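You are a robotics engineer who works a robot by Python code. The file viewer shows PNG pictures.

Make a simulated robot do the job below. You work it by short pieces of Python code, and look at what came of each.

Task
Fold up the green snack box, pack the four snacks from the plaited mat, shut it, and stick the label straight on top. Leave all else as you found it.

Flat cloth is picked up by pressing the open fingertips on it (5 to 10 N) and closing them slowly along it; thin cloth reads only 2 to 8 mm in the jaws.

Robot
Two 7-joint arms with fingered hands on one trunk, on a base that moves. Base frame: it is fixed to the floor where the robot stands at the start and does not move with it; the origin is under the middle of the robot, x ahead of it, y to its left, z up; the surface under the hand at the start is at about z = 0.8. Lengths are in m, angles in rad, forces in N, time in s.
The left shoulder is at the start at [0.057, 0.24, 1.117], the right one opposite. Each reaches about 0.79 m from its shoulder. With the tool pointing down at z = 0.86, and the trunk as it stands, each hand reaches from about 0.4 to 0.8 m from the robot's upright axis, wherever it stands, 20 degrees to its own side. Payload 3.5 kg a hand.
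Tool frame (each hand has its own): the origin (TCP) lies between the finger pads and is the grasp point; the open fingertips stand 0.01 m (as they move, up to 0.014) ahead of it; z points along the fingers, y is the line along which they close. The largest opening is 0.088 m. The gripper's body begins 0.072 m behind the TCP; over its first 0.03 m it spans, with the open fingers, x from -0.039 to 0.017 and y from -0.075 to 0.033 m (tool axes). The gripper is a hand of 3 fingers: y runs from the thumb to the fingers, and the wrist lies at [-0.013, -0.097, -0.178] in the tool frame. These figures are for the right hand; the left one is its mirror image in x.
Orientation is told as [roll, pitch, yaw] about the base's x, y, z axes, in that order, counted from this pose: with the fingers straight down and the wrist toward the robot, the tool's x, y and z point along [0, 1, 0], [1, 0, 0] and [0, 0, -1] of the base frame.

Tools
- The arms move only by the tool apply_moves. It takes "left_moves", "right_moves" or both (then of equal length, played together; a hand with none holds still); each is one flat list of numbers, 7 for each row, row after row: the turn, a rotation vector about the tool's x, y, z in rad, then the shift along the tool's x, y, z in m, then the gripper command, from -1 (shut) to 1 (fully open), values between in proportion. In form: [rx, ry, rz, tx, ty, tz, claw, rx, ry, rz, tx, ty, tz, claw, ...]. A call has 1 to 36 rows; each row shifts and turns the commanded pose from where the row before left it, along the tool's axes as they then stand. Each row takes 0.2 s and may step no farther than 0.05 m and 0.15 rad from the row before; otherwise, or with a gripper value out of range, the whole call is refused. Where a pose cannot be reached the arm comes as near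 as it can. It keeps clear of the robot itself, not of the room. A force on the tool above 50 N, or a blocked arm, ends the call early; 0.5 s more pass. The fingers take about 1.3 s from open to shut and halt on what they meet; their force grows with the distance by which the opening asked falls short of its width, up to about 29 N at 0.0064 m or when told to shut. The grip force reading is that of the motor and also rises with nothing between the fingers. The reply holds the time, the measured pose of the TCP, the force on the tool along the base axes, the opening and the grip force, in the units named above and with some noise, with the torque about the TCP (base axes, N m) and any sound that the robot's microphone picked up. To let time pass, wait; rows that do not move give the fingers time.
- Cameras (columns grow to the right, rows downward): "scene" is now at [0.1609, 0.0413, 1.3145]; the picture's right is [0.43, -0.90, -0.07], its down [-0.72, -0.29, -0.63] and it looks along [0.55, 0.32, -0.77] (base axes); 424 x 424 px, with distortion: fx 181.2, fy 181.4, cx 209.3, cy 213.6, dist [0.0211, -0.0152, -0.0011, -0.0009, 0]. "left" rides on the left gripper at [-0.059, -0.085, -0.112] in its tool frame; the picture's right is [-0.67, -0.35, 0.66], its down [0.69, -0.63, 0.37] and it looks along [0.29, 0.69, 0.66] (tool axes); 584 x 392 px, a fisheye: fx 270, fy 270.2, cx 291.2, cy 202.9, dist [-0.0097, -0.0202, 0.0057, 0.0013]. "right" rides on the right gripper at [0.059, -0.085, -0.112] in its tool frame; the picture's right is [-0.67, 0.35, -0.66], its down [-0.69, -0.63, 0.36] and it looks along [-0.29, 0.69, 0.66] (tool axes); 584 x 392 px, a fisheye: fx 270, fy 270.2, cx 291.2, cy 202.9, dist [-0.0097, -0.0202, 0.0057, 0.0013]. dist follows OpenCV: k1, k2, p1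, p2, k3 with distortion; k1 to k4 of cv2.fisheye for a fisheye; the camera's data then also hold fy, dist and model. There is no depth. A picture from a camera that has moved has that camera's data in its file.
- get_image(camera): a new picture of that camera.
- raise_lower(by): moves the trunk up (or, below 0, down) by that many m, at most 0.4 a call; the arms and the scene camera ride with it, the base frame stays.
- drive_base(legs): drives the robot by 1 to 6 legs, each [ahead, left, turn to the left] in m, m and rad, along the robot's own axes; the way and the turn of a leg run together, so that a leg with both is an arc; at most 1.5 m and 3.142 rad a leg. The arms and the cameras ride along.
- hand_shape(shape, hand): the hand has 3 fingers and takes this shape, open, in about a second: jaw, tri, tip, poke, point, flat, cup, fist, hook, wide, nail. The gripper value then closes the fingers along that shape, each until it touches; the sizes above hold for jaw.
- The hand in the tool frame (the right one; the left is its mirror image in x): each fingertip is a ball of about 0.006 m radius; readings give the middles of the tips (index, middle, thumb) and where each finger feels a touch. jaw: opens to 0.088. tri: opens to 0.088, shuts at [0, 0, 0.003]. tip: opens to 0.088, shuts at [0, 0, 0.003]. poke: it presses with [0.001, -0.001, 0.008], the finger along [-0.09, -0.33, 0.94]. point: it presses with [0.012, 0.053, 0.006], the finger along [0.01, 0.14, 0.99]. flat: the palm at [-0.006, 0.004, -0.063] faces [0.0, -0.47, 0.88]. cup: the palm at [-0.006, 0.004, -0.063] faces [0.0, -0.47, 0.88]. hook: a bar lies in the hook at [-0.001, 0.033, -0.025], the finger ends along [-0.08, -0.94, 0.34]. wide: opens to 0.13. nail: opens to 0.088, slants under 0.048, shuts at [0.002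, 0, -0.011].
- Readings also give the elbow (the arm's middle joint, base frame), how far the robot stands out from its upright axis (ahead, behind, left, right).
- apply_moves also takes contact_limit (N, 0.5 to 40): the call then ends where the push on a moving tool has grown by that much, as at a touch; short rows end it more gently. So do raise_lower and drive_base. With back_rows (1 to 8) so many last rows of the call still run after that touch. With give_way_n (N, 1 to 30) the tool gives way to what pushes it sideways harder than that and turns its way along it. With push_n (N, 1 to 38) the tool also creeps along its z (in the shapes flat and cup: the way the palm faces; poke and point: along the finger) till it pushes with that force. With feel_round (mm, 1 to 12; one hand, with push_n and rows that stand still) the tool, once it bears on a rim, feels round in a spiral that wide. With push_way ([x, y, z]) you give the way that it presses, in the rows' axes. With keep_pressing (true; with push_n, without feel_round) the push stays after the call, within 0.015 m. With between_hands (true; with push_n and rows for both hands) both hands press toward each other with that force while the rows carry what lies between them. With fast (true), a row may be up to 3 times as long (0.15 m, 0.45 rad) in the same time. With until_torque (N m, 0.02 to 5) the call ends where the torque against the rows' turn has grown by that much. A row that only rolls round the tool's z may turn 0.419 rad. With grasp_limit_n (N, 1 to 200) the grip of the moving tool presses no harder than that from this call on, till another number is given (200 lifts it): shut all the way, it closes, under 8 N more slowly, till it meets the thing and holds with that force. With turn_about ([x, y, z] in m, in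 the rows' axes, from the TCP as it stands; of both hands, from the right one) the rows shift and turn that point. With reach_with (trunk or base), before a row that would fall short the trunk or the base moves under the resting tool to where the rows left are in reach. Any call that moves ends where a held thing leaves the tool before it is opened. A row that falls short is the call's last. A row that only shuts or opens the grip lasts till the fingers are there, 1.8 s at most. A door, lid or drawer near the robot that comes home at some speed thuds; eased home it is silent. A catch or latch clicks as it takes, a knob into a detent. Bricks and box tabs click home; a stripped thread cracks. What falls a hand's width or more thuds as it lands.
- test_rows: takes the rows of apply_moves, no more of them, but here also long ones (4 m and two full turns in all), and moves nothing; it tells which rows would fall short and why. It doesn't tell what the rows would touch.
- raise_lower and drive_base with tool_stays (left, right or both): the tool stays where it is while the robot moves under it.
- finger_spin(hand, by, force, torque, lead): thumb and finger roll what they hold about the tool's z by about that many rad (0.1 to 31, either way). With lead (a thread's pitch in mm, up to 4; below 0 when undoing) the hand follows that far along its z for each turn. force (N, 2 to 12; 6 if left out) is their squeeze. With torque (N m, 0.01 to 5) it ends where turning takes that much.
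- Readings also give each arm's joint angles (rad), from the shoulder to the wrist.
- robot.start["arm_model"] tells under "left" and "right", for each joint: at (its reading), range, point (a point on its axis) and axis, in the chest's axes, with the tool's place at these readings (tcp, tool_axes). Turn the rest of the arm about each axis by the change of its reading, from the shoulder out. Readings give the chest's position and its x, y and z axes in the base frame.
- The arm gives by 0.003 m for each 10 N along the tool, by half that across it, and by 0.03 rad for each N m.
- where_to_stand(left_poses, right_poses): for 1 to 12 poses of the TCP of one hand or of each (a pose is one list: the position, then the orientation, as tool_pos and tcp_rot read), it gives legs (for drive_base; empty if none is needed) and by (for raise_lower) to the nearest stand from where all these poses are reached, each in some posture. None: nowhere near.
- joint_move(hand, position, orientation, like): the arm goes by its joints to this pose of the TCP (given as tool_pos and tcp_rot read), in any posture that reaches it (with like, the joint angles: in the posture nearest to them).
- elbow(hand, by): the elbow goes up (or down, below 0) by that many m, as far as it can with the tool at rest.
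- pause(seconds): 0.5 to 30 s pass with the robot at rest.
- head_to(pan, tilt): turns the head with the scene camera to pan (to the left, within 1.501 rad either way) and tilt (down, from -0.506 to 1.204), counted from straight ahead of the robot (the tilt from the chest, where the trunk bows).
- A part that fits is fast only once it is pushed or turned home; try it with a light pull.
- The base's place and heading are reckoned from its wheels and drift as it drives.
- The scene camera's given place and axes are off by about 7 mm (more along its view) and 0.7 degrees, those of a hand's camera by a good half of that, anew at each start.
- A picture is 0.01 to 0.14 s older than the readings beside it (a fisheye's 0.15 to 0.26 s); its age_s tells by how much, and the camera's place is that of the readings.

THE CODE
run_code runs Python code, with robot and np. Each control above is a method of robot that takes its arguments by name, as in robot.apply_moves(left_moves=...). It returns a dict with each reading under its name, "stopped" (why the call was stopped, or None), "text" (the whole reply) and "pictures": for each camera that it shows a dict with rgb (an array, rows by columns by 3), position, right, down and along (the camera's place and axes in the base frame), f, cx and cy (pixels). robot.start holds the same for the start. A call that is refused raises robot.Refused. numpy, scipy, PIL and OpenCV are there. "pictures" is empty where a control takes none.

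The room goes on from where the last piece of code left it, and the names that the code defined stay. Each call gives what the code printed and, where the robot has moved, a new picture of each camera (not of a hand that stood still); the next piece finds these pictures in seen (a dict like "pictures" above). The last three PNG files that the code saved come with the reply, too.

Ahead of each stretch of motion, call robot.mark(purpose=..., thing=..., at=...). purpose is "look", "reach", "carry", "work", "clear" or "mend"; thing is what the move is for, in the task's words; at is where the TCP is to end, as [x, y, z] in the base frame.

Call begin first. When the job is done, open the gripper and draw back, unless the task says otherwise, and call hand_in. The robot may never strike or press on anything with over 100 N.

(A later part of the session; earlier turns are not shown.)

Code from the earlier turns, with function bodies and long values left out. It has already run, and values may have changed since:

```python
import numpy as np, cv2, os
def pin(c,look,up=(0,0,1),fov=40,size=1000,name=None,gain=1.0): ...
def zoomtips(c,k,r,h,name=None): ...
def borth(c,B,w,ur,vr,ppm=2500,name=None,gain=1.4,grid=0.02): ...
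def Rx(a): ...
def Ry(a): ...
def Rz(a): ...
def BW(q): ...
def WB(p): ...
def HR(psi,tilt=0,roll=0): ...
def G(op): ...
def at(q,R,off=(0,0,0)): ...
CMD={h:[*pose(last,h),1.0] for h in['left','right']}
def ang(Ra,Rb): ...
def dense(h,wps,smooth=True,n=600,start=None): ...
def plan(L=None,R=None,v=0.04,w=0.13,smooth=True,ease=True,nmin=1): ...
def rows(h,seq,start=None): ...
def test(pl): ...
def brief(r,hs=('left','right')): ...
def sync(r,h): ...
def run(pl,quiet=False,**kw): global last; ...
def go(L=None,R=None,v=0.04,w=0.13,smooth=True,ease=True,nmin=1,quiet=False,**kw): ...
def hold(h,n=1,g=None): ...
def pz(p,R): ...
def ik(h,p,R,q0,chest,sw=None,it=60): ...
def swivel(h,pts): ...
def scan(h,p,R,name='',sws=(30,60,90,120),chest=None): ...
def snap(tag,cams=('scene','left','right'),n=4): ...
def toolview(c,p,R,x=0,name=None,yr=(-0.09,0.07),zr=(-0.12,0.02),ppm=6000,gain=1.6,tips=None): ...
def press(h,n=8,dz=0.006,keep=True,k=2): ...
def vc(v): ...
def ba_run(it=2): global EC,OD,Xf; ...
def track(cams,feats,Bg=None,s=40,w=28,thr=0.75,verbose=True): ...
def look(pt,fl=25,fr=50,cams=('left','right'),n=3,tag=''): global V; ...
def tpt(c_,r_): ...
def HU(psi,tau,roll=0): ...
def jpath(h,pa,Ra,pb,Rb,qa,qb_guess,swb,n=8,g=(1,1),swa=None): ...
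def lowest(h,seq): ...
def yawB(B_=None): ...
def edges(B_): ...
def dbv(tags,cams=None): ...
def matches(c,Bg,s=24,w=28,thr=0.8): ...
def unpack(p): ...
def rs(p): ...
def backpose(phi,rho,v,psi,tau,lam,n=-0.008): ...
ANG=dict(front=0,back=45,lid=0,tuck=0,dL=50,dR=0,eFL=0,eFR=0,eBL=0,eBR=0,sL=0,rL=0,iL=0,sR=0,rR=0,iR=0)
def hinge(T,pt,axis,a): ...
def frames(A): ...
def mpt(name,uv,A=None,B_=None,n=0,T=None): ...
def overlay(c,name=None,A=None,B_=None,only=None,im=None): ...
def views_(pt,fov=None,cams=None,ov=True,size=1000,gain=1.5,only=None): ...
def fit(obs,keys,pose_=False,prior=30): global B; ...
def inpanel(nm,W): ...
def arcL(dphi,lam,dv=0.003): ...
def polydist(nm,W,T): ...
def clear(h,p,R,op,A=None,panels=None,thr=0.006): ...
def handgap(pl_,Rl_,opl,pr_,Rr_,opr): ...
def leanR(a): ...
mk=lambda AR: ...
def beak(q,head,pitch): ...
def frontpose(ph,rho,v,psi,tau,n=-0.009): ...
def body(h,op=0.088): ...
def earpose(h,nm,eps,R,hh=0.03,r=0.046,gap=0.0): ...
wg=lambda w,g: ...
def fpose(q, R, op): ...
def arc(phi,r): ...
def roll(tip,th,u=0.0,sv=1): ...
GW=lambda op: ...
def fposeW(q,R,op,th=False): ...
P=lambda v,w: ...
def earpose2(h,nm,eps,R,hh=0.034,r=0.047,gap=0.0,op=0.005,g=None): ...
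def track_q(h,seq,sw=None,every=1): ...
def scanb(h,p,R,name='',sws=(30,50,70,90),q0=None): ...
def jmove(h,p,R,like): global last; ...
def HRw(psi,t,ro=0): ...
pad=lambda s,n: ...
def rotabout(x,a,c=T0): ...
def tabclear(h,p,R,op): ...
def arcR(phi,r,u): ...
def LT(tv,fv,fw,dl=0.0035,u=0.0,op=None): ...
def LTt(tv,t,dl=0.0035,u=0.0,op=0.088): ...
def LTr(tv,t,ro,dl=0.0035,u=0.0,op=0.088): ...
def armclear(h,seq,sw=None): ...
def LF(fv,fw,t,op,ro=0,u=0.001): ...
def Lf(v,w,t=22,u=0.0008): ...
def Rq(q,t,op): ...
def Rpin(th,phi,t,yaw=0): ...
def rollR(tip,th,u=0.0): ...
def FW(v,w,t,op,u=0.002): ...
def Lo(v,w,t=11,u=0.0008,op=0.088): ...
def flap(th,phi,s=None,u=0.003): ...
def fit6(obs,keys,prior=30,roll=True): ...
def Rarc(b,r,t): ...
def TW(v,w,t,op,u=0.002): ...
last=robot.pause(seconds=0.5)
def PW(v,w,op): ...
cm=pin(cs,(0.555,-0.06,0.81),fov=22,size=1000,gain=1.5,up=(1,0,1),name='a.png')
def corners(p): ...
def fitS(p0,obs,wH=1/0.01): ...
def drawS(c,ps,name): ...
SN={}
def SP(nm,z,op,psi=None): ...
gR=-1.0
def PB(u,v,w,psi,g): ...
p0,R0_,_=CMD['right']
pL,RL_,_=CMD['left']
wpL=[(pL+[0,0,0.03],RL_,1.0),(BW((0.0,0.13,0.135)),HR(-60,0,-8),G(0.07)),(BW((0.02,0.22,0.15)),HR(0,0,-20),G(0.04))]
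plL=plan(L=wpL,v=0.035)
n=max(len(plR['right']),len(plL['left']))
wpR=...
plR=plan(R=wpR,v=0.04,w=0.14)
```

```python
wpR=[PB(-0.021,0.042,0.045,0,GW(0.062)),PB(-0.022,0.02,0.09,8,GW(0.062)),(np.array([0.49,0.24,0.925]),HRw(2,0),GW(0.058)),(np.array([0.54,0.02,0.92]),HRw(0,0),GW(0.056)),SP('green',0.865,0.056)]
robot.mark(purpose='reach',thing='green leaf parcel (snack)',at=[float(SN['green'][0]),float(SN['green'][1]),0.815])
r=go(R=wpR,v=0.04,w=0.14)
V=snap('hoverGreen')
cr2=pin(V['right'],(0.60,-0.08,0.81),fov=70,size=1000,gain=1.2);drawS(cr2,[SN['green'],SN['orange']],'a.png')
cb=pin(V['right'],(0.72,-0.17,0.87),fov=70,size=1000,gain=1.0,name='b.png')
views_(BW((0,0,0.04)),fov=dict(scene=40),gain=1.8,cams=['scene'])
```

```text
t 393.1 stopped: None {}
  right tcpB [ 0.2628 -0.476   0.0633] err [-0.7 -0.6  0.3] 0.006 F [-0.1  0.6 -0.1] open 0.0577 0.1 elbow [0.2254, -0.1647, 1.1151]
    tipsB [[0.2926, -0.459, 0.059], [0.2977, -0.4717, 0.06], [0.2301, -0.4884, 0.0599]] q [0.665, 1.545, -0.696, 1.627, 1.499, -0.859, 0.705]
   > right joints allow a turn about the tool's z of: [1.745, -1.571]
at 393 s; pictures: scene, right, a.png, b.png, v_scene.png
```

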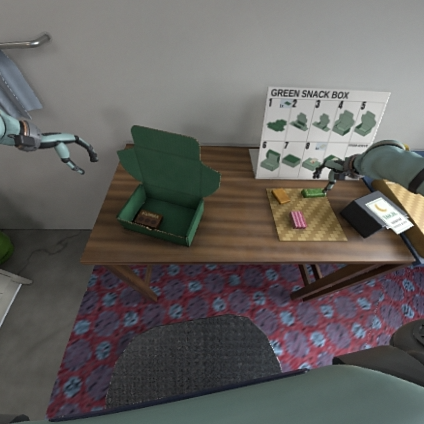

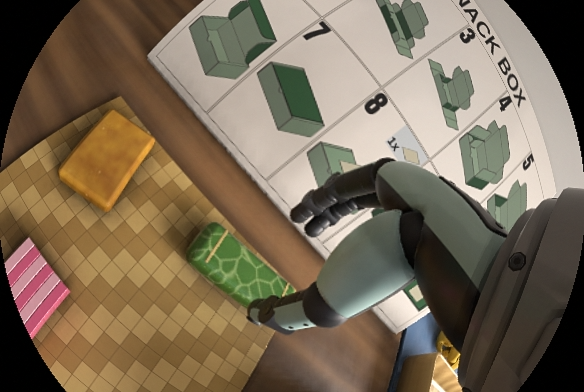

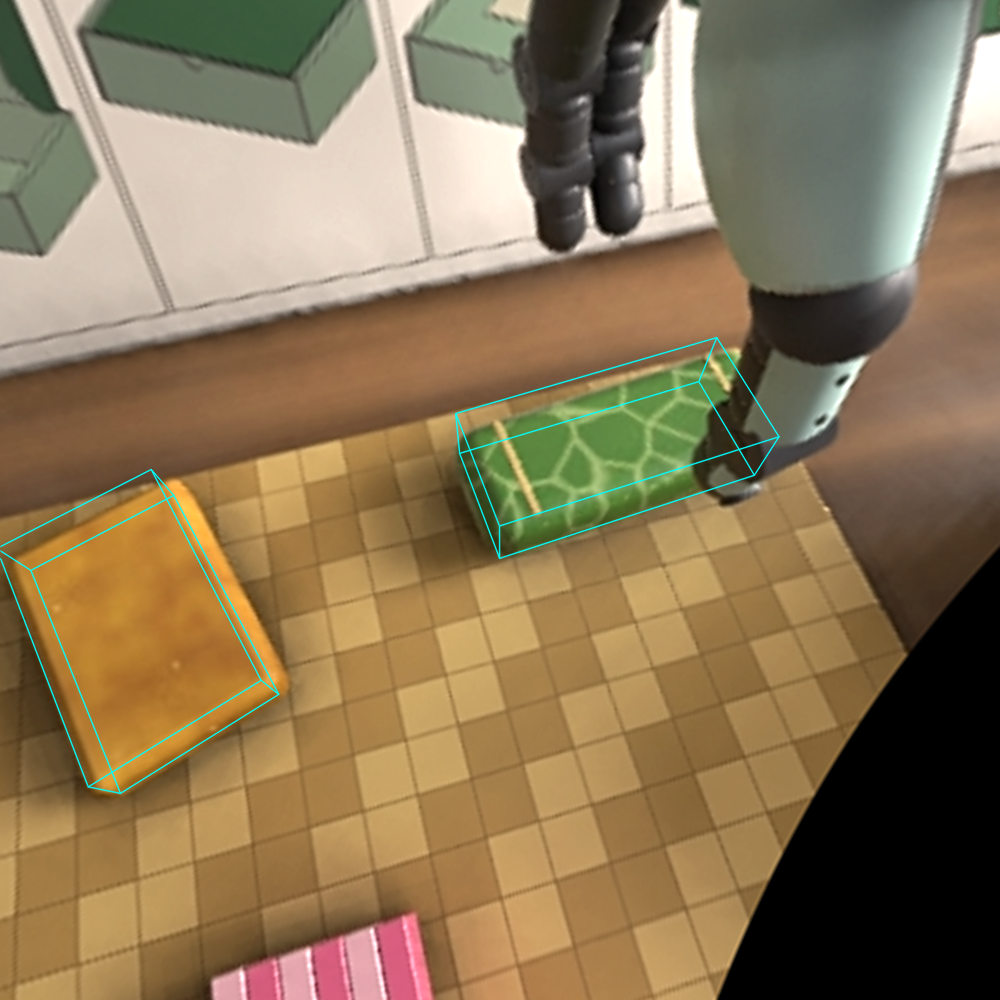

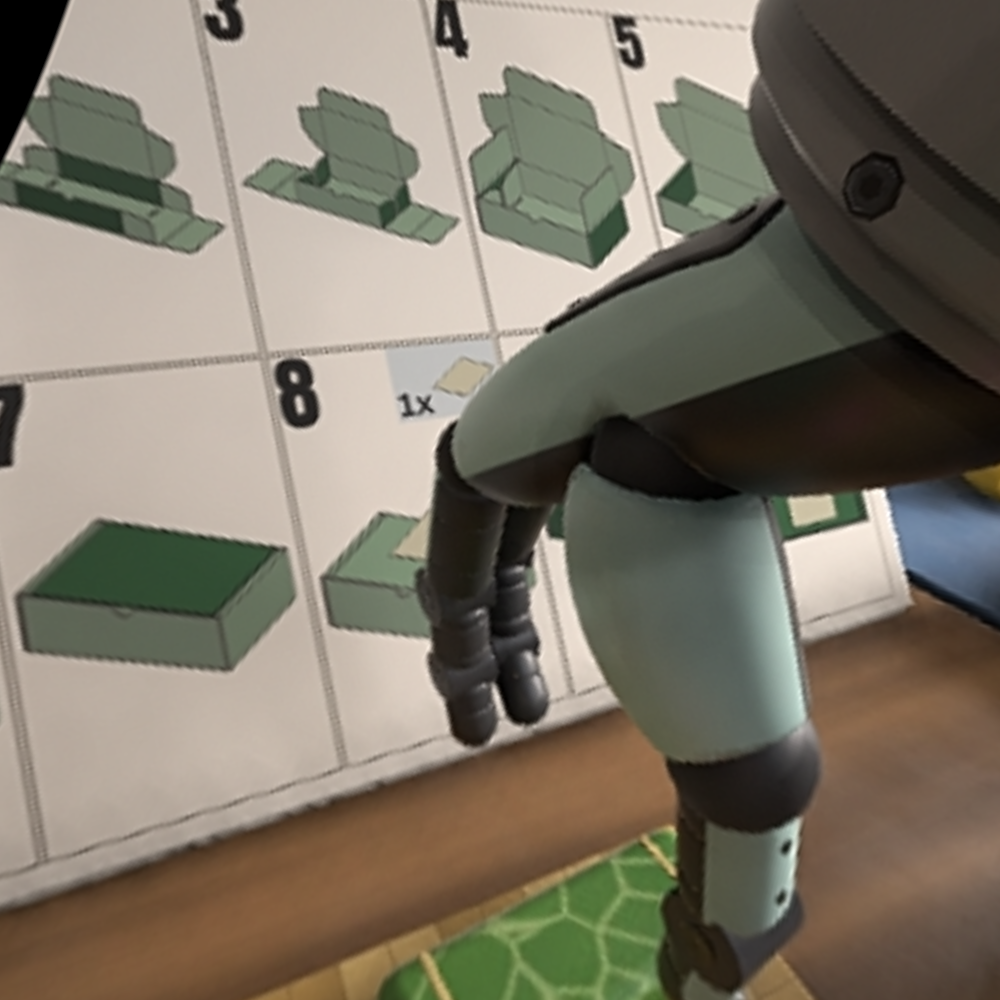

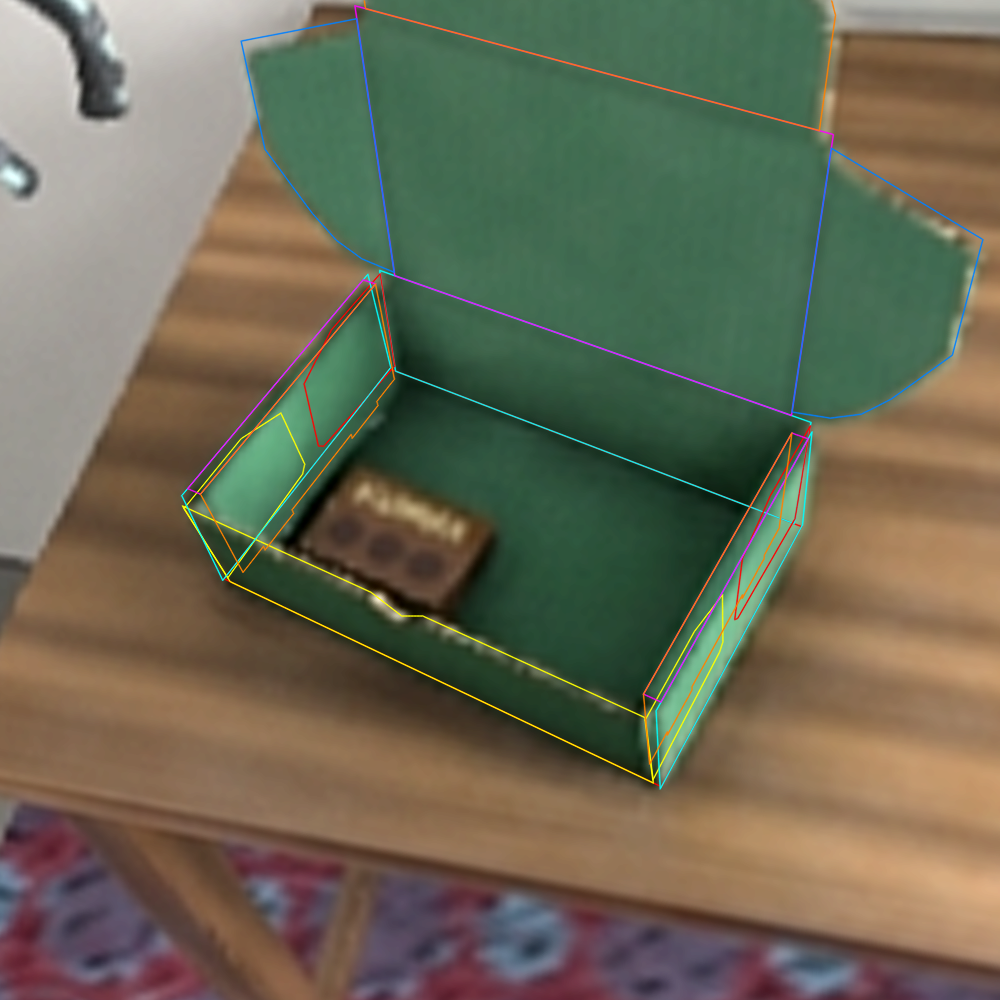

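```python
SN['orange']=fitS(SN['orange'],[(cm,0,(101,300)),(cm,1,(218,274)),(cm,2,(337,433)),(cm,3,(220,470)),(cm,7,(210,493)),(cm,4,(92,324))]+2*[(cr2,0,(2,562)),(cr2,1,(181,473)),(cr2,2,(291,683)),(cr2,3,(97,798))],wH=30)
SN['green']=fitS(SN['green'],[(cm,0,(470,300)),(cm,1,(672,295)),(cm,2,(722,375)),(cm,3,(512,382)),(cm,7,(490,413)),(cm,4,(450,335))]+2*[(cr2,0,(458,428)),(cr2,3,(499,524)),(cr2,7,(497,558)),(cr2,1,(724,347))],wH=30)
r=go(R=[SP('green',0.821,0.054)],v=0.014,quiet=True)
r=run({'right':[SP('green',0.8175,0.054),SP('green',0.8150,0.054)]},contact_limit=3,quiet=True);print(r['stopped'])
def grip(lim=7):
    r=run({'right':hold('right',1,-1)},grasp_limit_n=lim,quiet=True)
    for i in range(3):
        if r['right_gripper_force']>lim*0.7: break
        r=run({'right':hold('right',2,-1)},quiet=True)
    brief(r,('right',));return r
r=grip(8)
```

```text
[ 0.6031  0.0109 10.9631  0.0647  0.0445  0.0092] [1.9 3.1 5.  3.9 3.4 1.5 1.1 1.4 1.8 0.7 1.1 1.4 1.8 0.7]
[ 0.6018 -0.1136 -2.7555  0.0308  0.0768  0.0164] [1.  3.3 0.4 0.5 1.5 1.  0.7 0.7 1.1 1.1 0.7 0.7 1.1 1.1]
None
t 398.9 stopped: None {}
  right tcpB [ 0.2626 -0.4766  0.0127] err [-1.4  0.1 -0.3] 0.007 F [-0.9  0.3  3.2] open 0.0327 6.6 elbow [0.2284, -0.16, 1.0802]
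    tipsB [[0.2864, -0.4616, 0.0088], [0.2938, -0.4738, 0.0094], [0.2488, -0.4813, 0.0104]] q [0.62, 1.454, -0.721, 1.564, 1.396, -0.778, 0.677]
   > left_mean force: [-0.07, 0.2, -0.13]
   > right_mean force: [-1.11, -0.05, 3.15]
   > right_touch: [[0.0054, 0.024, 0.0045], -, [0.0016, -0.017, 0.0087]]
   > right joints allow a turn about the tool's z of: [1.745, -1.571]
at 399 s; pictures: scene, right
```

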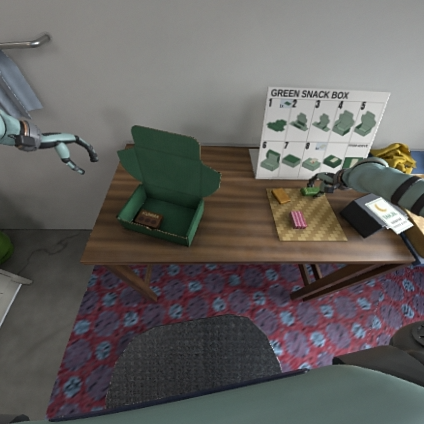

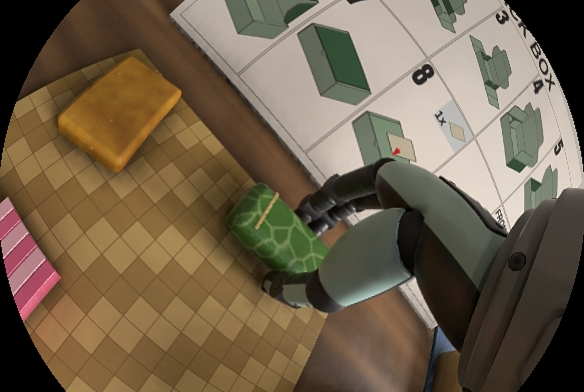

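```python
print(PB(-0.026,-0.042,0.105,0,-1))
print(SN)
print(SP('pink',0.8155,0.057))
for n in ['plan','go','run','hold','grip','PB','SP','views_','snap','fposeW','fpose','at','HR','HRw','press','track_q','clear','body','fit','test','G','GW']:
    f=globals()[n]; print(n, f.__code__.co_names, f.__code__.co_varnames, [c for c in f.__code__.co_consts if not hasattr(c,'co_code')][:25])
snap('g0')
from PIL import Image
Image.fromarray(V['right']['rgb']).resize((1168,784)).save('r.png')
```

```text
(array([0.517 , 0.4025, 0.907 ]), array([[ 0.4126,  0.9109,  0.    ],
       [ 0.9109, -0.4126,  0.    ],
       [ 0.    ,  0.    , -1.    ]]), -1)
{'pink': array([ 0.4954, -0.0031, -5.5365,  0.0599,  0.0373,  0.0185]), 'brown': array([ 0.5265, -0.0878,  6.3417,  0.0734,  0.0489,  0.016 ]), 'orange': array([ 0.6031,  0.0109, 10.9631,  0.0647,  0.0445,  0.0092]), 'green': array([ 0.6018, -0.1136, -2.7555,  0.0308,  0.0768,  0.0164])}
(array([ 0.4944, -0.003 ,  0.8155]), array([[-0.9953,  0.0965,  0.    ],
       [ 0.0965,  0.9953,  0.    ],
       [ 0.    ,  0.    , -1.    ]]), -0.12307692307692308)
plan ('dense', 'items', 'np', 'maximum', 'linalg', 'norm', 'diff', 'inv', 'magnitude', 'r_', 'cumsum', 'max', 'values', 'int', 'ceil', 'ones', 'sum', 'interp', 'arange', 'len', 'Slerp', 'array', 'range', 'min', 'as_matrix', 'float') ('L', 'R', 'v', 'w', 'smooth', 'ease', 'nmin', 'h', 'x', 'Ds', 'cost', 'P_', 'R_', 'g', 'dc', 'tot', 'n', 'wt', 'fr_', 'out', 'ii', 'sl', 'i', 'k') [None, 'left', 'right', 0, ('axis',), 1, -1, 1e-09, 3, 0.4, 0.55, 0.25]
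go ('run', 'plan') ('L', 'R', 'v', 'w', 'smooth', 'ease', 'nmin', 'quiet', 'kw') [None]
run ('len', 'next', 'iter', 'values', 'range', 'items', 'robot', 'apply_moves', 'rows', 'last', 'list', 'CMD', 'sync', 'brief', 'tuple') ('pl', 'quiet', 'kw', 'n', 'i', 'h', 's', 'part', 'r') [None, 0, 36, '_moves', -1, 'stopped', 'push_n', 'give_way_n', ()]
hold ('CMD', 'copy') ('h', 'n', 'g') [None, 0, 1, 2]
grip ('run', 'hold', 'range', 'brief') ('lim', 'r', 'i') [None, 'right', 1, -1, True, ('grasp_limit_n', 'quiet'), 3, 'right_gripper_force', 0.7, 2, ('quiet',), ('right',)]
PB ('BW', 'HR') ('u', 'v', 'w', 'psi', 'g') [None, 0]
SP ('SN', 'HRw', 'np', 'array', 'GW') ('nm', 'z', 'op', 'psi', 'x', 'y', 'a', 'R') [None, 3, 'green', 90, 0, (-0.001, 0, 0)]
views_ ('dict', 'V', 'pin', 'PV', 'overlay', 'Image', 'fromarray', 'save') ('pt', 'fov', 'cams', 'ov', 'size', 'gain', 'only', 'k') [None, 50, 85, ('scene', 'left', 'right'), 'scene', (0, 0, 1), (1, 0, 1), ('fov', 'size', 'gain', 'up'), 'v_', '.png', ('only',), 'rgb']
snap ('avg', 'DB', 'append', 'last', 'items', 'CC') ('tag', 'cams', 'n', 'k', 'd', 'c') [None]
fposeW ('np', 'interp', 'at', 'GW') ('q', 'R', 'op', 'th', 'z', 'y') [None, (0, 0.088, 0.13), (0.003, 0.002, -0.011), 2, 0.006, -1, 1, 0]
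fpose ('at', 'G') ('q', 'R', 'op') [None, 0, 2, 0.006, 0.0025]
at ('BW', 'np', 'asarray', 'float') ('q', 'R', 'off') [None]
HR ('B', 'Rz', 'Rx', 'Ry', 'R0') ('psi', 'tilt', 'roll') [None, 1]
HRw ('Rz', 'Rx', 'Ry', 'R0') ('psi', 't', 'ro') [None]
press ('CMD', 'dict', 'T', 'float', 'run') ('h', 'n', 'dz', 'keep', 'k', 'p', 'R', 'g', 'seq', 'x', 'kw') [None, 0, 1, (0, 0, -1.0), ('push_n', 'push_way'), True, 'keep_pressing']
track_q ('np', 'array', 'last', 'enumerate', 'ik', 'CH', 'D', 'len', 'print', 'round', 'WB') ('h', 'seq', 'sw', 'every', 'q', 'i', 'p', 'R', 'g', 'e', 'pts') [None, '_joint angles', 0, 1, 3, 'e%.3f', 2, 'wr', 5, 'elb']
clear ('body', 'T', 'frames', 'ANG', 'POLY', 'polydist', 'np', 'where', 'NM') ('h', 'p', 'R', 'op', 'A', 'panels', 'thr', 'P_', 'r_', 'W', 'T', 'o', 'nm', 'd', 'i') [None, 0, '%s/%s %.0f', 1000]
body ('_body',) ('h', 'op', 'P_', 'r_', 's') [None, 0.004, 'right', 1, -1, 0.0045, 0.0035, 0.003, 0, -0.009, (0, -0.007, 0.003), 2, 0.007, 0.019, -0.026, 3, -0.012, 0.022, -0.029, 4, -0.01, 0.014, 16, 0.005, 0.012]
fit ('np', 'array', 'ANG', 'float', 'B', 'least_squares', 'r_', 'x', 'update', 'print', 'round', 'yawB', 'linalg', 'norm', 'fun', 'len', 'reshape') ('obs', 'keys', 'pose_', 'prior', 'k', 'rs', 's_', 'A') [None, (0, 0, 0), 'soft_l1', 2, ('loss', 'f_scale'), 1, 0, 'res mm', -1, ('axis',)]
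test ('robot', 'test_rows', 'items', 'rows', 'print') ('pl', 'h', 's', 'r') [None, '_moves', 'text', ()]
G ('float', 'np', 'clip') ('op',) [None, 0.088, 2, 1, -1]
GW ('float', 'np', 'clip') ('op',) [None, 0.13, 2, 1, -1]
at 399 s; pictures: r.png
```

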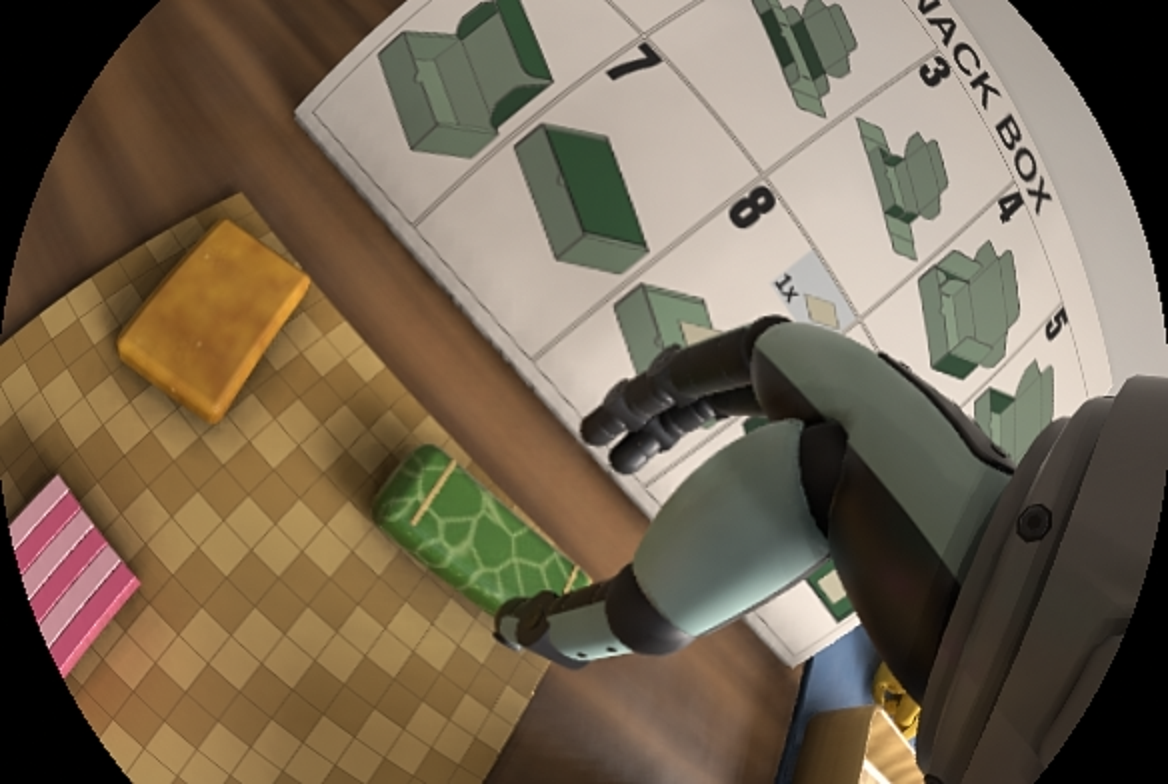

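```python
V=snap('g1')
print(type(V), list(V.keys()) if V else None)
Image.fromarray(V['right']['rgb']).resize((1168,784)).save('r.png')
Image.fromarray(V['scene']['rgb']).resize((1000,1000)).save('s.png')
```

```text
<class 'dict'> ['scene', 'left', 'right']
at 399 s; pictures: r.png, s.png
```

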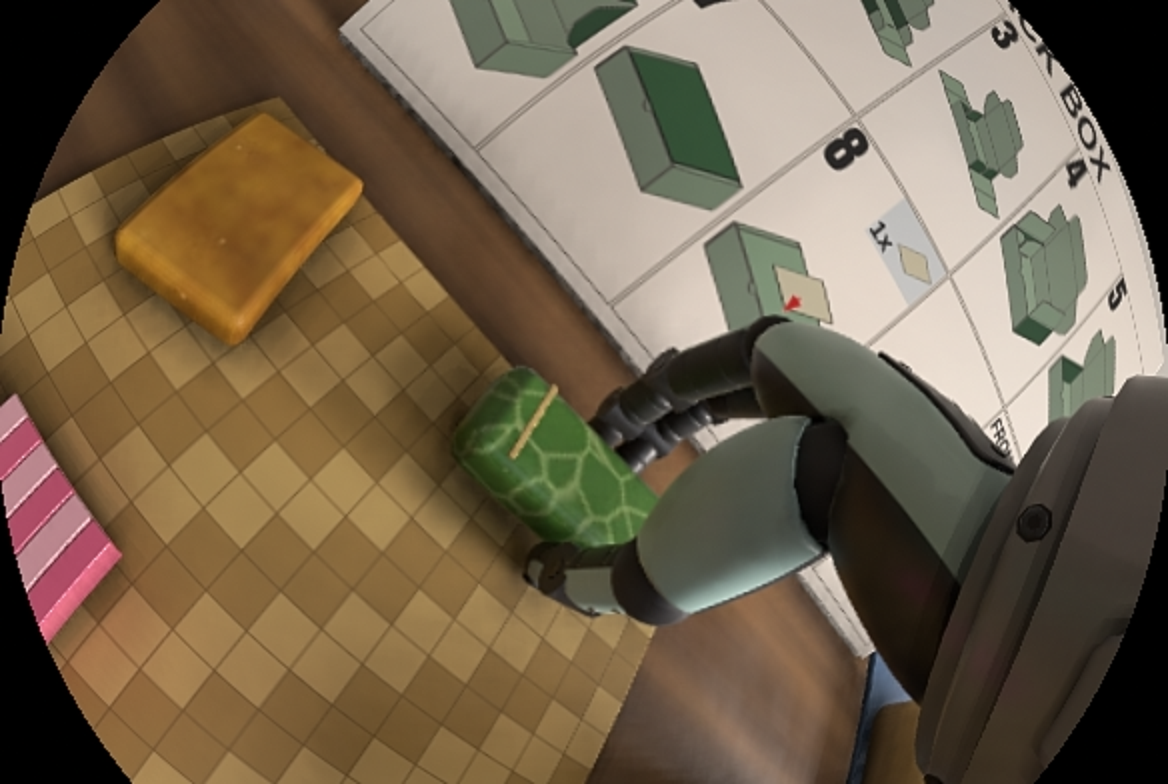

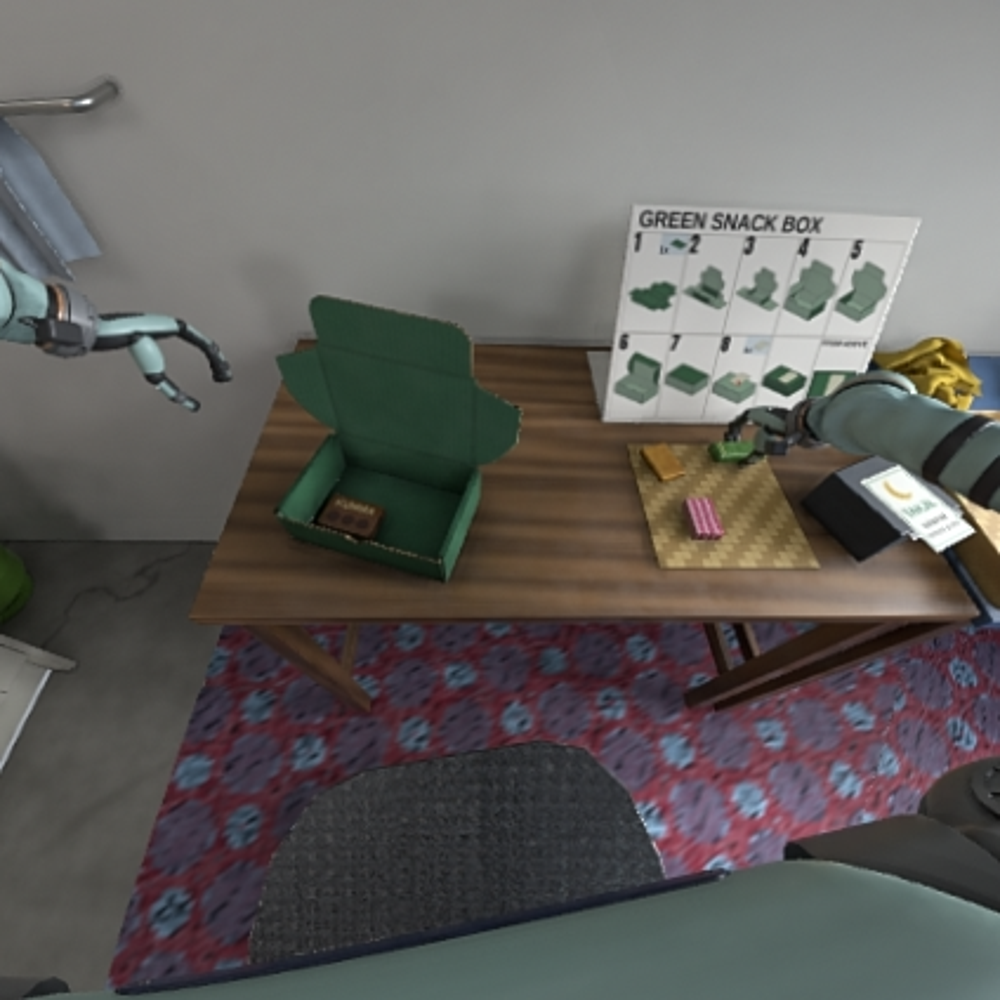

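```python
p,R,g=CMD['right']
robot.mark(purpose='carry',thing='green snack parcel',at=list(map(float,BW((-0.026,-0.042,0.011)))))
r=go(R=[(p+np.array([0,0,0.006]),R,-1),(p+np.array([-0.006,0.003,0.035]),R,-1)],v=0.012,grasp_limit_n=8)
print(r['right_touch'],r['right_fingertips'])
```

```text
t 400.2 stopped: None {}
  right tcpB [ 0.2564 -0.4767  0.047 ] err [-1.  -0.4 -1. ] 0.006 F [-0.8  0.3 -0.3] open 0.0308 8.1 elbow [0.2216, -0.1638, 1.1064]
    tipsB [[0.2789, -0.4626, 0.044], [0.2849, -0.4745, 0.0429], [0.2453, -0.4816, 0.0446]] q [0.63, 1.534, -0.698, 1.637, 1.457, -0.822, 0.709]
   > right_touch: [[0.0048, 0.0226, 0.0028], [-0.0092, 0.0217, 0.0028], [-0.0003, -0.0073, 0.0019]]
   > right joints allow a turn about the tool's z of: [1.745, -1.745]
[[0.0048, 0.0226, 0.0028], [-0.0092, 0.0217, 0.0028], [-0.0003, -0.0073, 0.0019]] [[0.0049, 0.026, 0.0029], [-0.0084, 0.0273, 0.004], [-0.0005, -0.0122, 0.0024]]
at 400 s; pictures: scene, right
```

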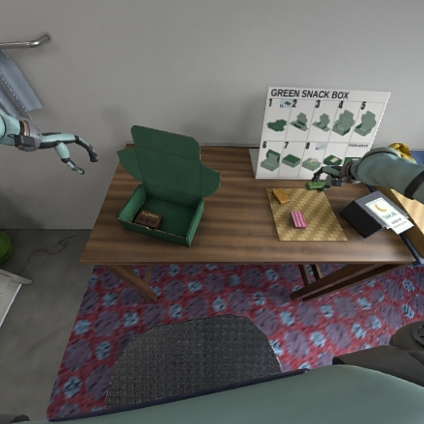

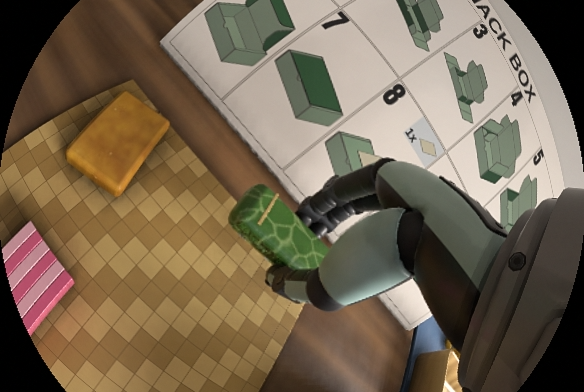

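```python
p,R,g=CMD['right']
u,v=-0.026,-0.044
wps=[(np.array([0.56,-0.07,0.895]),HRw(-3,0),-1),(np.array([0.50,0.08,0.925]),HRw(-6,0),-1),(np.array([0.485,0.27,0.93]),HR(10),-1),PB(u,v,0.112,3,-1),PB(u,v,0.06,0,-1),PB(u,v,0.02,0,-1)]
pl=plan(R=wps,v=0.04,w=0.14)
test(pl)
track_q('right',pl['right'],every=3)
```

```text
every row is in reach
right fingertips at the last pose, as now bent (base frame): [[0.541, 0.394, 0.819], [0.537, 0.381, 0.819], [0.505, 0.405, 0.82]]
0 [ 0.247 -0.473  0.059] e0.000 [ 0.63  1.57 -0.69  1.69  1.45 -0.83  0.75] wr [ 0.49 -0.11  1.04] elb [ 0.22 -0.17  1.11]
3 [ 0.163 -0.421  0.109] e0.000 [ 0.62  1.75 -0.64  2.12  1.34 -1.    1.25] wr [ 0.43 -0.03  1.09] elb [ 0.2  -0.17  1.17]
6 [ 0.087 -0.336  0.123] e0.000 [ 0.83  1.51 -0.68  2.4   1.37 -1.58  1.78] wr [0.4  0.09 1.1 ] elb [ 0.25 -0.16  1.12]
9 [ 0.03  -0.237  0.127] e0.000 [ 1.21  1.08 -0.98  2.43  1.62 -2.23  2.46] wr [0.39 0.21 1.11] elb [ 0.36 -0.08  1.08]
12 [-0.014 -0.132  0.127] e0.000 [ 1.53  0.69 -1.25  2.19  1.84 -2.44  2.93] wr [0.39 0.33 1.11] elb [0.44 0.05 1.1 ]
15 [-0.026 -0.044  0.089] e0.000 [ 1.56  0.36 -1.31  1.8   1.76 -2.43  2.99] wr [0.42 0.43 1.07] elb [0.44 0.14 1.08]
18 [-0.026 -0.044  0.02 ] e0.000 [ 1.4   0.3  -1.36  1.71  1.52 -2.34  2.92] wr [0.42 0.43 1.  ] elb [0.43 0.14 1.02]
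at 400 s; pictures: scene
```

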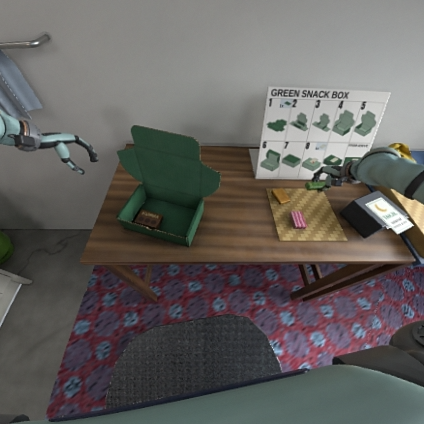

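```python
print([clear('right',p,R,0.045) for p,R,g in pl['right'][10::2]])
r=run(pl)
if not r['stopped']:
    r=go(R=[PB(u,v,0.008,0,-1)],v=0.004,ease=False,contact_limit=2.5)
```

```text
[[], [], [], [], []]
t 405.2 stopped: None {}
  right tcpB [-0.0281 -0.0435  0.0207] err [-1.7  1.3  0.7] 0.005 F [-0.4  1.  -0.3] open 0.03 7.6 elbow [0.4386, 0.1465, 1.0646]
    tipsB [[-0.0038, -0.0389, 0.0174], [-0.0015, -0.0524, 0.0178], [-0.0403, -0.044, 0.0183]] q [1.525, 0.326, -1.489, 1.733, 1.56, -2.19, 2.939]
   > right_touch: [[0.0048, 0.0205, 0.0027], [-0.0086, 0.0213, 0.0025], [0.0004, -0.0082, 0.0023]]
   > right joints allow a turn about the tool's z of: [0.0, -5.934]
t 406.8 stopped: stopped in row 4 (right hand): the force on the tool changed by as much as was asked; the commanded pose now lies on the row's line, as far along as the tool got {}
  right tcpB [-0.0264 -0.0445  0.0102] err [0. 0. 0.] 0.0 F [ 0.1 -0.4 -0.5] open 0.03 8.1 elbow [0.4344, 0.1477, 1.0564]
    tipsB [[-0.002, -0.0399, 0.0069], [0.0002, -0.0534, 0.0073], [-0.0386, -0.045, 0.0078]] q [1.506, 0.321, -1.497, 1.719, 1.527, -2.171, 2.923]
   > right_touch: [[0.0052, 0.0212, 0.002], [-0.0096, 0.0206, 0.0029], [0.0006, -0.0074, 0.0021]]
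   > right joints allow a turn about the tool's z of: [0.0, -1.745]
   > stopped in row 4 (right hand): the force on the tool changed by as much as was asked; the commanded pose now lies on the row's line, as far along as the tool got
at 407 s; pictures: scene, right
```

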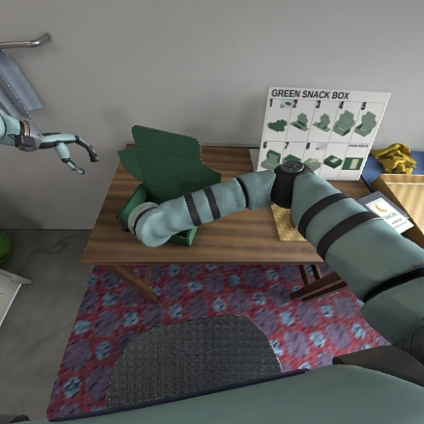

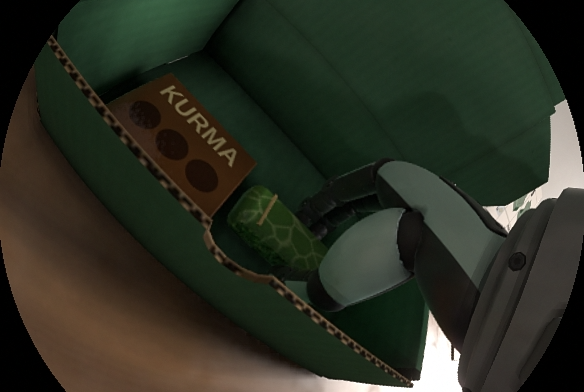

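```python
robot.mark(purpose='clear',thing='green snack parcel',at=list(map(float,BW((u,v,0.11)))))
r=run({'right':[PB(u,v,0.0115,0,GW(0.046))]*3},quiet=True)
brief(r,('right',))
pp,Rp,gp=SP('pink',0.8155,0.058)
wps=[PB(u,v,0.03,1,GW(0.046)),PB(u,v,0.07,4,GW(0.046)),PB(u,v-0.005,0.108,12,GW(0.046)),(np.array([0.48,0.25,0.925]),HRw(25,0),GW(0.05)),(np.array([0.485,0.09,0.905]),HRw(65,0),gp),(pp+np.array([0,0.006,0.06]),Rp,gp),(pp+np.array([0,0,0.04]),Rp,gp)]
pl=plan(R=wps,v=0.04,w=0.14)
test(pl)
print([clear('right',p,R,0.046) for p,R,g in pl['right'][:10]])
track_q('right',pl['right'],every=3)
```

```text
t 407.8 stopped: None {}
  right tcpB [-0.0265 -0.0442  0.0116] err [-0.5  0.   0.1] 0.004 F [0.  0.2 0.6] open 0.0413 0.0 elbow [0.4357, 0.1493, 1.0576]
    tipsB [[0.005, -0.0389, 0.0085], [0.0054, -0.0532, 0.0088], [-0.0481, -0.044, 0.0095]] q [1.511, 0.319, -1.497, 1.717, 1.539, -2.176, 2.934]
   > left_mean force: [0.32, 0.2, 0.23]
   > right_mean force: [0.15, -0.41, -0.38]
   > right joints allow a turn about the tool's z of: [0.0, -1.745]
every row is in reach
right fingertips at the last pose, as now bent (base frame): [[0.492, 0.029, 0.853], [0.506, 0.028, 0.853], [0.491, -0.025, 0.854]]
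[[], [], [], [], [], [], [], [], [], []]
0 [-0.026 -0.044  0.027] e0.000 [ 1.53  0.33 -1.48  1.73  1.56 -2.18  2.91] wr [0.42 0.43 1.01] elb [0.44 0.15 1.06]
3 [-0.025 -0.058  0.112] e0.000 [ 1.6   0.51 -1.31  1.97  1.62 -2.18  2.63] wr [0.41 0.39 1.09] elb [0.45 0.1  1.1 ]
6 [-0.01  -0.155  0.122] e0.000 [ 1.33  0.92 -1.1   2.34  1.41 -1.88  1.99] wr [0.39 0.26 1.1 ] elb [ 0.4  -0.03  1.08]
9 [ 0.025 -0.243  0.12 ] e0.000 [ 1.02  1.35 -0.84  2.38  1.44 -1.24  1.03] wr [0.41 0.13 1.1 ] elb [ 0.29 -0.13  1.1 ]
12 [ 0.066 -0.324  0.106] e0.000 [ 0.8   1.61 -0.76  2.15  2.02 -0.91 -0.15] wr [0.45 0.02 1.09] elb [ 0.23 -0.16  1.14]
15 [ 0.116 -0.411  0.078] e0.000 [ 0.69  1.58 -0.71  1.74  2.57 -1.29 -0.94] wr [ 0.49 -0.09  1.06] elb [ 0.22 -0.16  1.12]
17 [ 0.121 -0.421  0.053] e0.000 [ 0.67  1.53 -0.72  1.68  2.56 -1.31 -1.02] wr [ 0.5  -0.1   1.03] elb [ 0.23 -0.16  1.11]
at 408 s; pictures: scene, right
```

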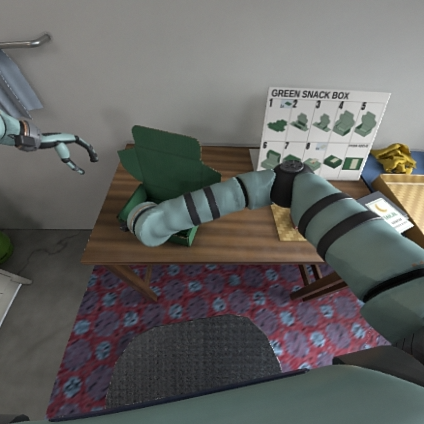

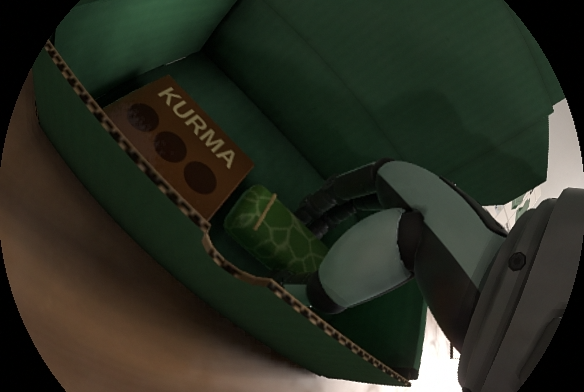

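```python
robot.mark(purpose='reach',thing='pink layered snack',at=list(map(float,pp)))
r=run(pl)
V=snap('pink_pre',cams=('scene','right'))
c=pin(V['right'],(0.4954,-0.0031,0.81),up=(1,0,0),fov=60,size=900,gain=1.2)
drawS(c,[SN['pink'],SN['orange']],'r.png')
```

```text
t 412.4 stopped: None {}
  right tcpB [ 0.1188 -0.422   0.0544] err [-2.3 -0.4  0.9] 0.004 F [-0.4 -0.2  0.5] open 0.0556 0.0 elbow [0.224, -0.1652, 1.111]
    tipsB [[0.1026, -0.3897, 0.051], [0.1164, -0.387, 0.0519], [0.13, -0.4549, 0.0521]] q [0.63, 1.546, -0.681, 1.709, 2.553, -1.3, -1.007]
   > right joints allow a turn about the tool's z of: [0.873, -3.491]
at 412 s; pictures: scene, right, r.png
```

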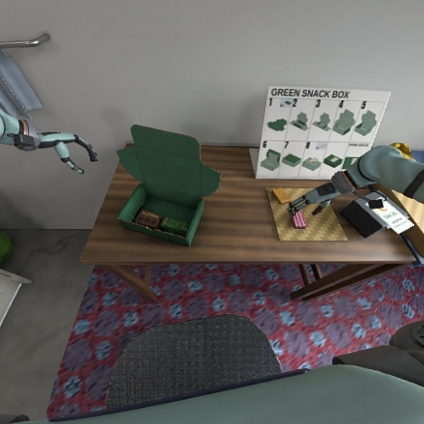

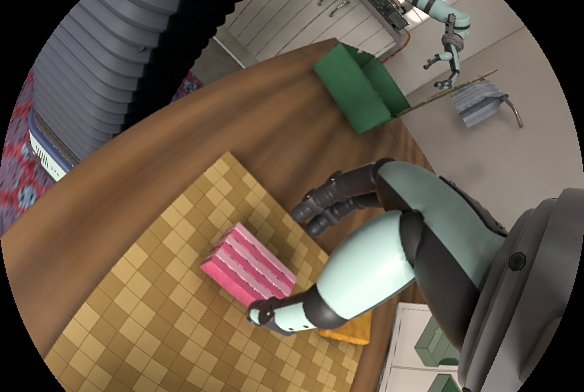

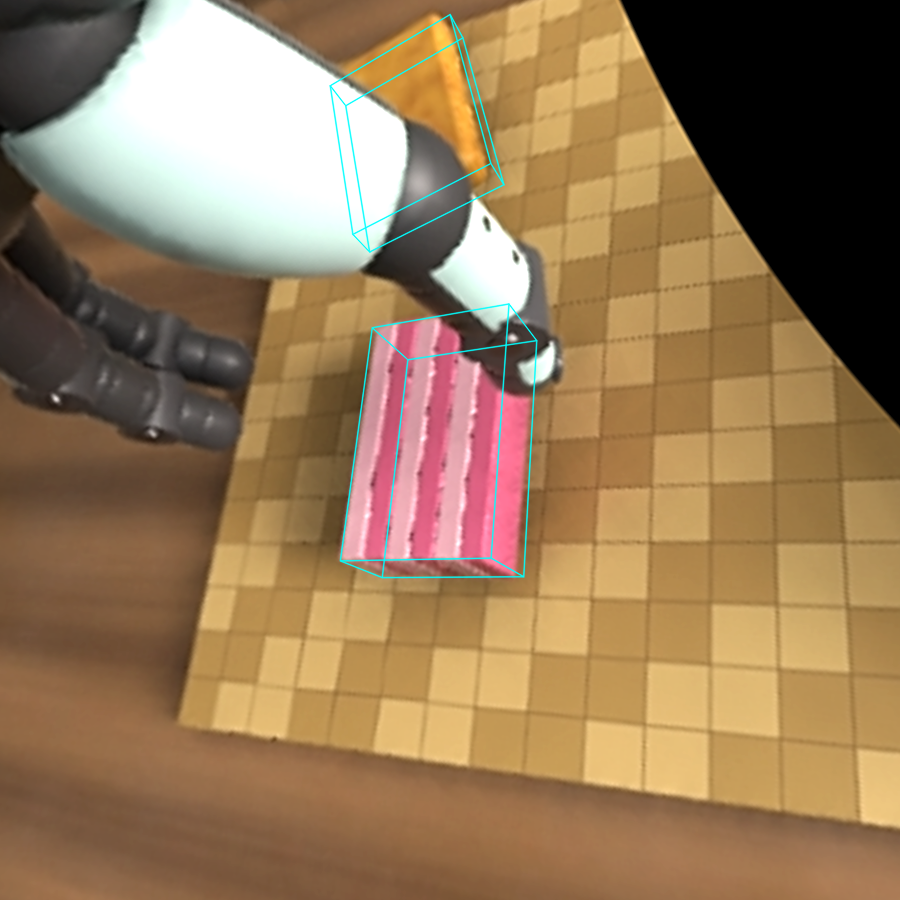

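```python
pp,Rp,gp=SP('pink',0.8165,0.058)
pp=pp+np.array([0.001,0,0])
r=go(R=[(pp,Rp,gp)],v=0.018,quiet=True)
brief(r,('right',))
grip(8)
print(last['right_touch'],last['right_fingertips'])
```

```text
t 413.8 stopped: None {}
  right tcpB [ 0.1211 -0.4198  0.0149] err [-0.3  0.6  0.4] 0.004 F [-0.4 -0.6  0.5] open 0.0556 0.0 elbow [0.2269, -0.1596, 1.0841]
    tipsB [[0.1049, -0.3875, 0.0115], [0.1187, -0.3849, 0.0124], [0.1323, -0.4528, 0.0126]] q [0.599, 1.463, -0.702, 1.653, 2.482, -1.265, -1.054]
   > right joints allow a turn about the tool's z of: [0.698, -3.316]
t 415.3 stopped: None {}
  right tcpB [ 0.1212 -0.4199  0.0151] err [-0.3  0.5  0.6] 0.004 F [ 0.   0.1 -0.1] open 0.0334 8.3 elbow [0.2269, -0.1596, 1.0841]
    tipsB [[0.1094, -0.4018, 0.0115], [0.1234, -0.398, 0.0127], [0.1289, -0.4435, 0.012]] q [0.599, 1.463, -0.702, 1.655, 2.482, -1.265, -1.054]
   > left_mean force: [-0.06, 0.12, -0.32]
   > right_mean force: [0.13, 0.06, 0.0]
   > right_touch: [[0.0056, 0.0166, 0.0026], [-0.0087, 0.0157, 0.003], [0.0003, -0.0198, 0.0033]]
   > right joints allow a turn about the tool's z of: [0.698, -3.316]
[[0.0056, 0.0166, 0.0026], [-0.0087, 0.0157, 0.003], [0.0003, -0.0198, 0.0033]] [[0.0054, 0.0209, 0.0036], [-0.0091, 0.0201, 0.0024], [0.0002, -0.0248, 0.0031]]
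at 415 s; pictures: scene, right
```

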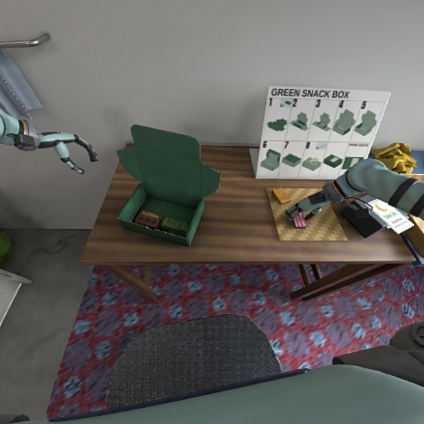

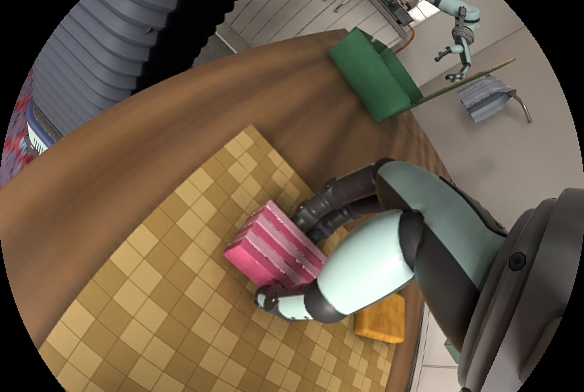

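```python
p,R,g=CMD['right']
u,v=0.034,0.044
def pathbox(u,v,psi=90):
    p,R,g=CMD['right']
    return [(p+np.array([0,0,0.012]),R,-1),(p+np.array([-0.003,0.02,0.06]),R,-1),(np.array([0.485,0.14,0.92]),HRw(80,0),-1),(np.array([0.49,0.30,0.925]),HR(psi+5),-1),PB(u-0.02,v-0.025,0.118,psi,-1),PB(u-0.006,v,0.095,psi,-1),PB(u-0.001,v,0.05,psi,-1),PB(u,v,0.022,psi,-1)]
pl=plan(R=pathbox(u,v),v=0.04,w=0.14)
test(pl)
print([clear('right',p,R,0.05,thr=0.015) for p,R,g in pl['right'][9:]], clear('right',*PB(u,v,0.012,90,-1)[:2],0.052,thr=0.015))
track_q('right',pl['right'],every=3)
print(armclear('right',pl['right']))
```

```text
every row is in reach
right fingertips at the last pose, as now bent (base frame): [[0.612, 0.477, 0.821], [0.624, 0.471, 0.821], [0.597, 0.433, 0.821]]
[[], [], [], [], [], [], ['flange/lid 9', 'flange/tuck 8', 'wrist/tuck 3'], ['flange/lid 1', 'wrist/lid 3', 'flange/tuck 11', 'wrist/tuck -4', 'mDIP/eBL 13', 'mDIP/rL 9', 'mDIP/iL 8'], ['flange/lid -2', 'wrist/lid -6', 'wrist/tuck -7', 'mPIP/eBL 9', 'mDIP/eBL 13', 'mPIP/sL 12', 'mPIP/rL 4', 'mPIP/iL 3', 'mDIP/iL 8', 'wrist/dR 14'], ['idx/base 14', 'mid/base 13', 'flange/lid -3', 'wrist/lid -8', 'wrist/tuck -8', 'mPIP/eBL 8', 'mDIP/eBL 13', 'mPIP/sL 12', 'mPIP/rL 5', 'mPIP/iL 3', 'mDIP/iL 8', 'mProx/iL 15', 'wrist/dR 12']] ['idx/base 4', 'mid/base 3', 'thumb/base 5', 'flange/lid -3', 'wrist/lid -9', 'wrist/tuck -6', 'mPIP/eBL 8', 'mDIP/eBL 13', 'mPIP/sL 11', 'mPIP/rL 12', 'mProx/rL 14', 'mPIP/iL 2', 'mDIP/iL 7', 'mProx/iL 13', 'wrist/dR 12']
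0 [ 0.122 -0.42   0.029] e0.000 [ 0.62  1.48 -0.7   1.65  2.51 -1.3  -1.03] wr [ 0.5  -0.1   1.01] elb [ 0.23 -0.16  1.09]
3 [ 0.084 -0.357  0.104] e0.000 [ 0.77  1.55 -0.69  1.92  2.44 -1.23 -0.69] wr [ 0.49 -0.03  1.08] elb [ 0.24 -0.16  1.12]
6 [ 0.037 -0.257  0.12 ] e0.000 [ 1.01  1.37 -0.82  2.11  2.09 -1.15 -0.16] wr [0.48 0.08 1.1 ] elb [ 0.29 -0.14  1.1 ]
9 [-0.005 -0.154  0.123] e0.000 [ 1.24  1.06 -0.99  2.13  1.74 -1.19  0.4 ] wr [0.47 0.2  1.1 ] elb [ 0.37 -0.07  1.08]
12 [-0.007 -0.045  0.121] e0.000 [ 1.4   0.72 -1.08  1.84  1.62 -1.24  0.56] wr [0.51 0.3  1.1 ] elb [0.42 0.02 1.07]
15 [0.029 0.044 0.089] e0.000 [ 1.45  0.43 -1.1   1.36  1.59 -1.17  0.36] wr [0.57 0.36 1.07] elb [0.44 0.11 1.06]
18 [0.034 0.044 0.022] e0.000 [ 1.34  0.37 -1.13  1.26  1.5  -1.06  0.24] wr [0.58 0.36 1.  ] elb [0.43 0.12 1.02]
[np.float64(0.485), np.float64(0.485), np.float64(0.469), np.float64(0.446), np.float64(0.419), np.float64(0.392), np.float64(0.363), np.float64(0.336), np.float64(0.311), np.float64(0.288), np.float64(0.269), np.float64(0.256), np.float64(0.25), np.float64(0.249), np.float64(0.247), np.float64(0.227), np.float64(0.2), np.float64(0.185), np.float64(0.178)]
at 415 s; pictures: scene
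```

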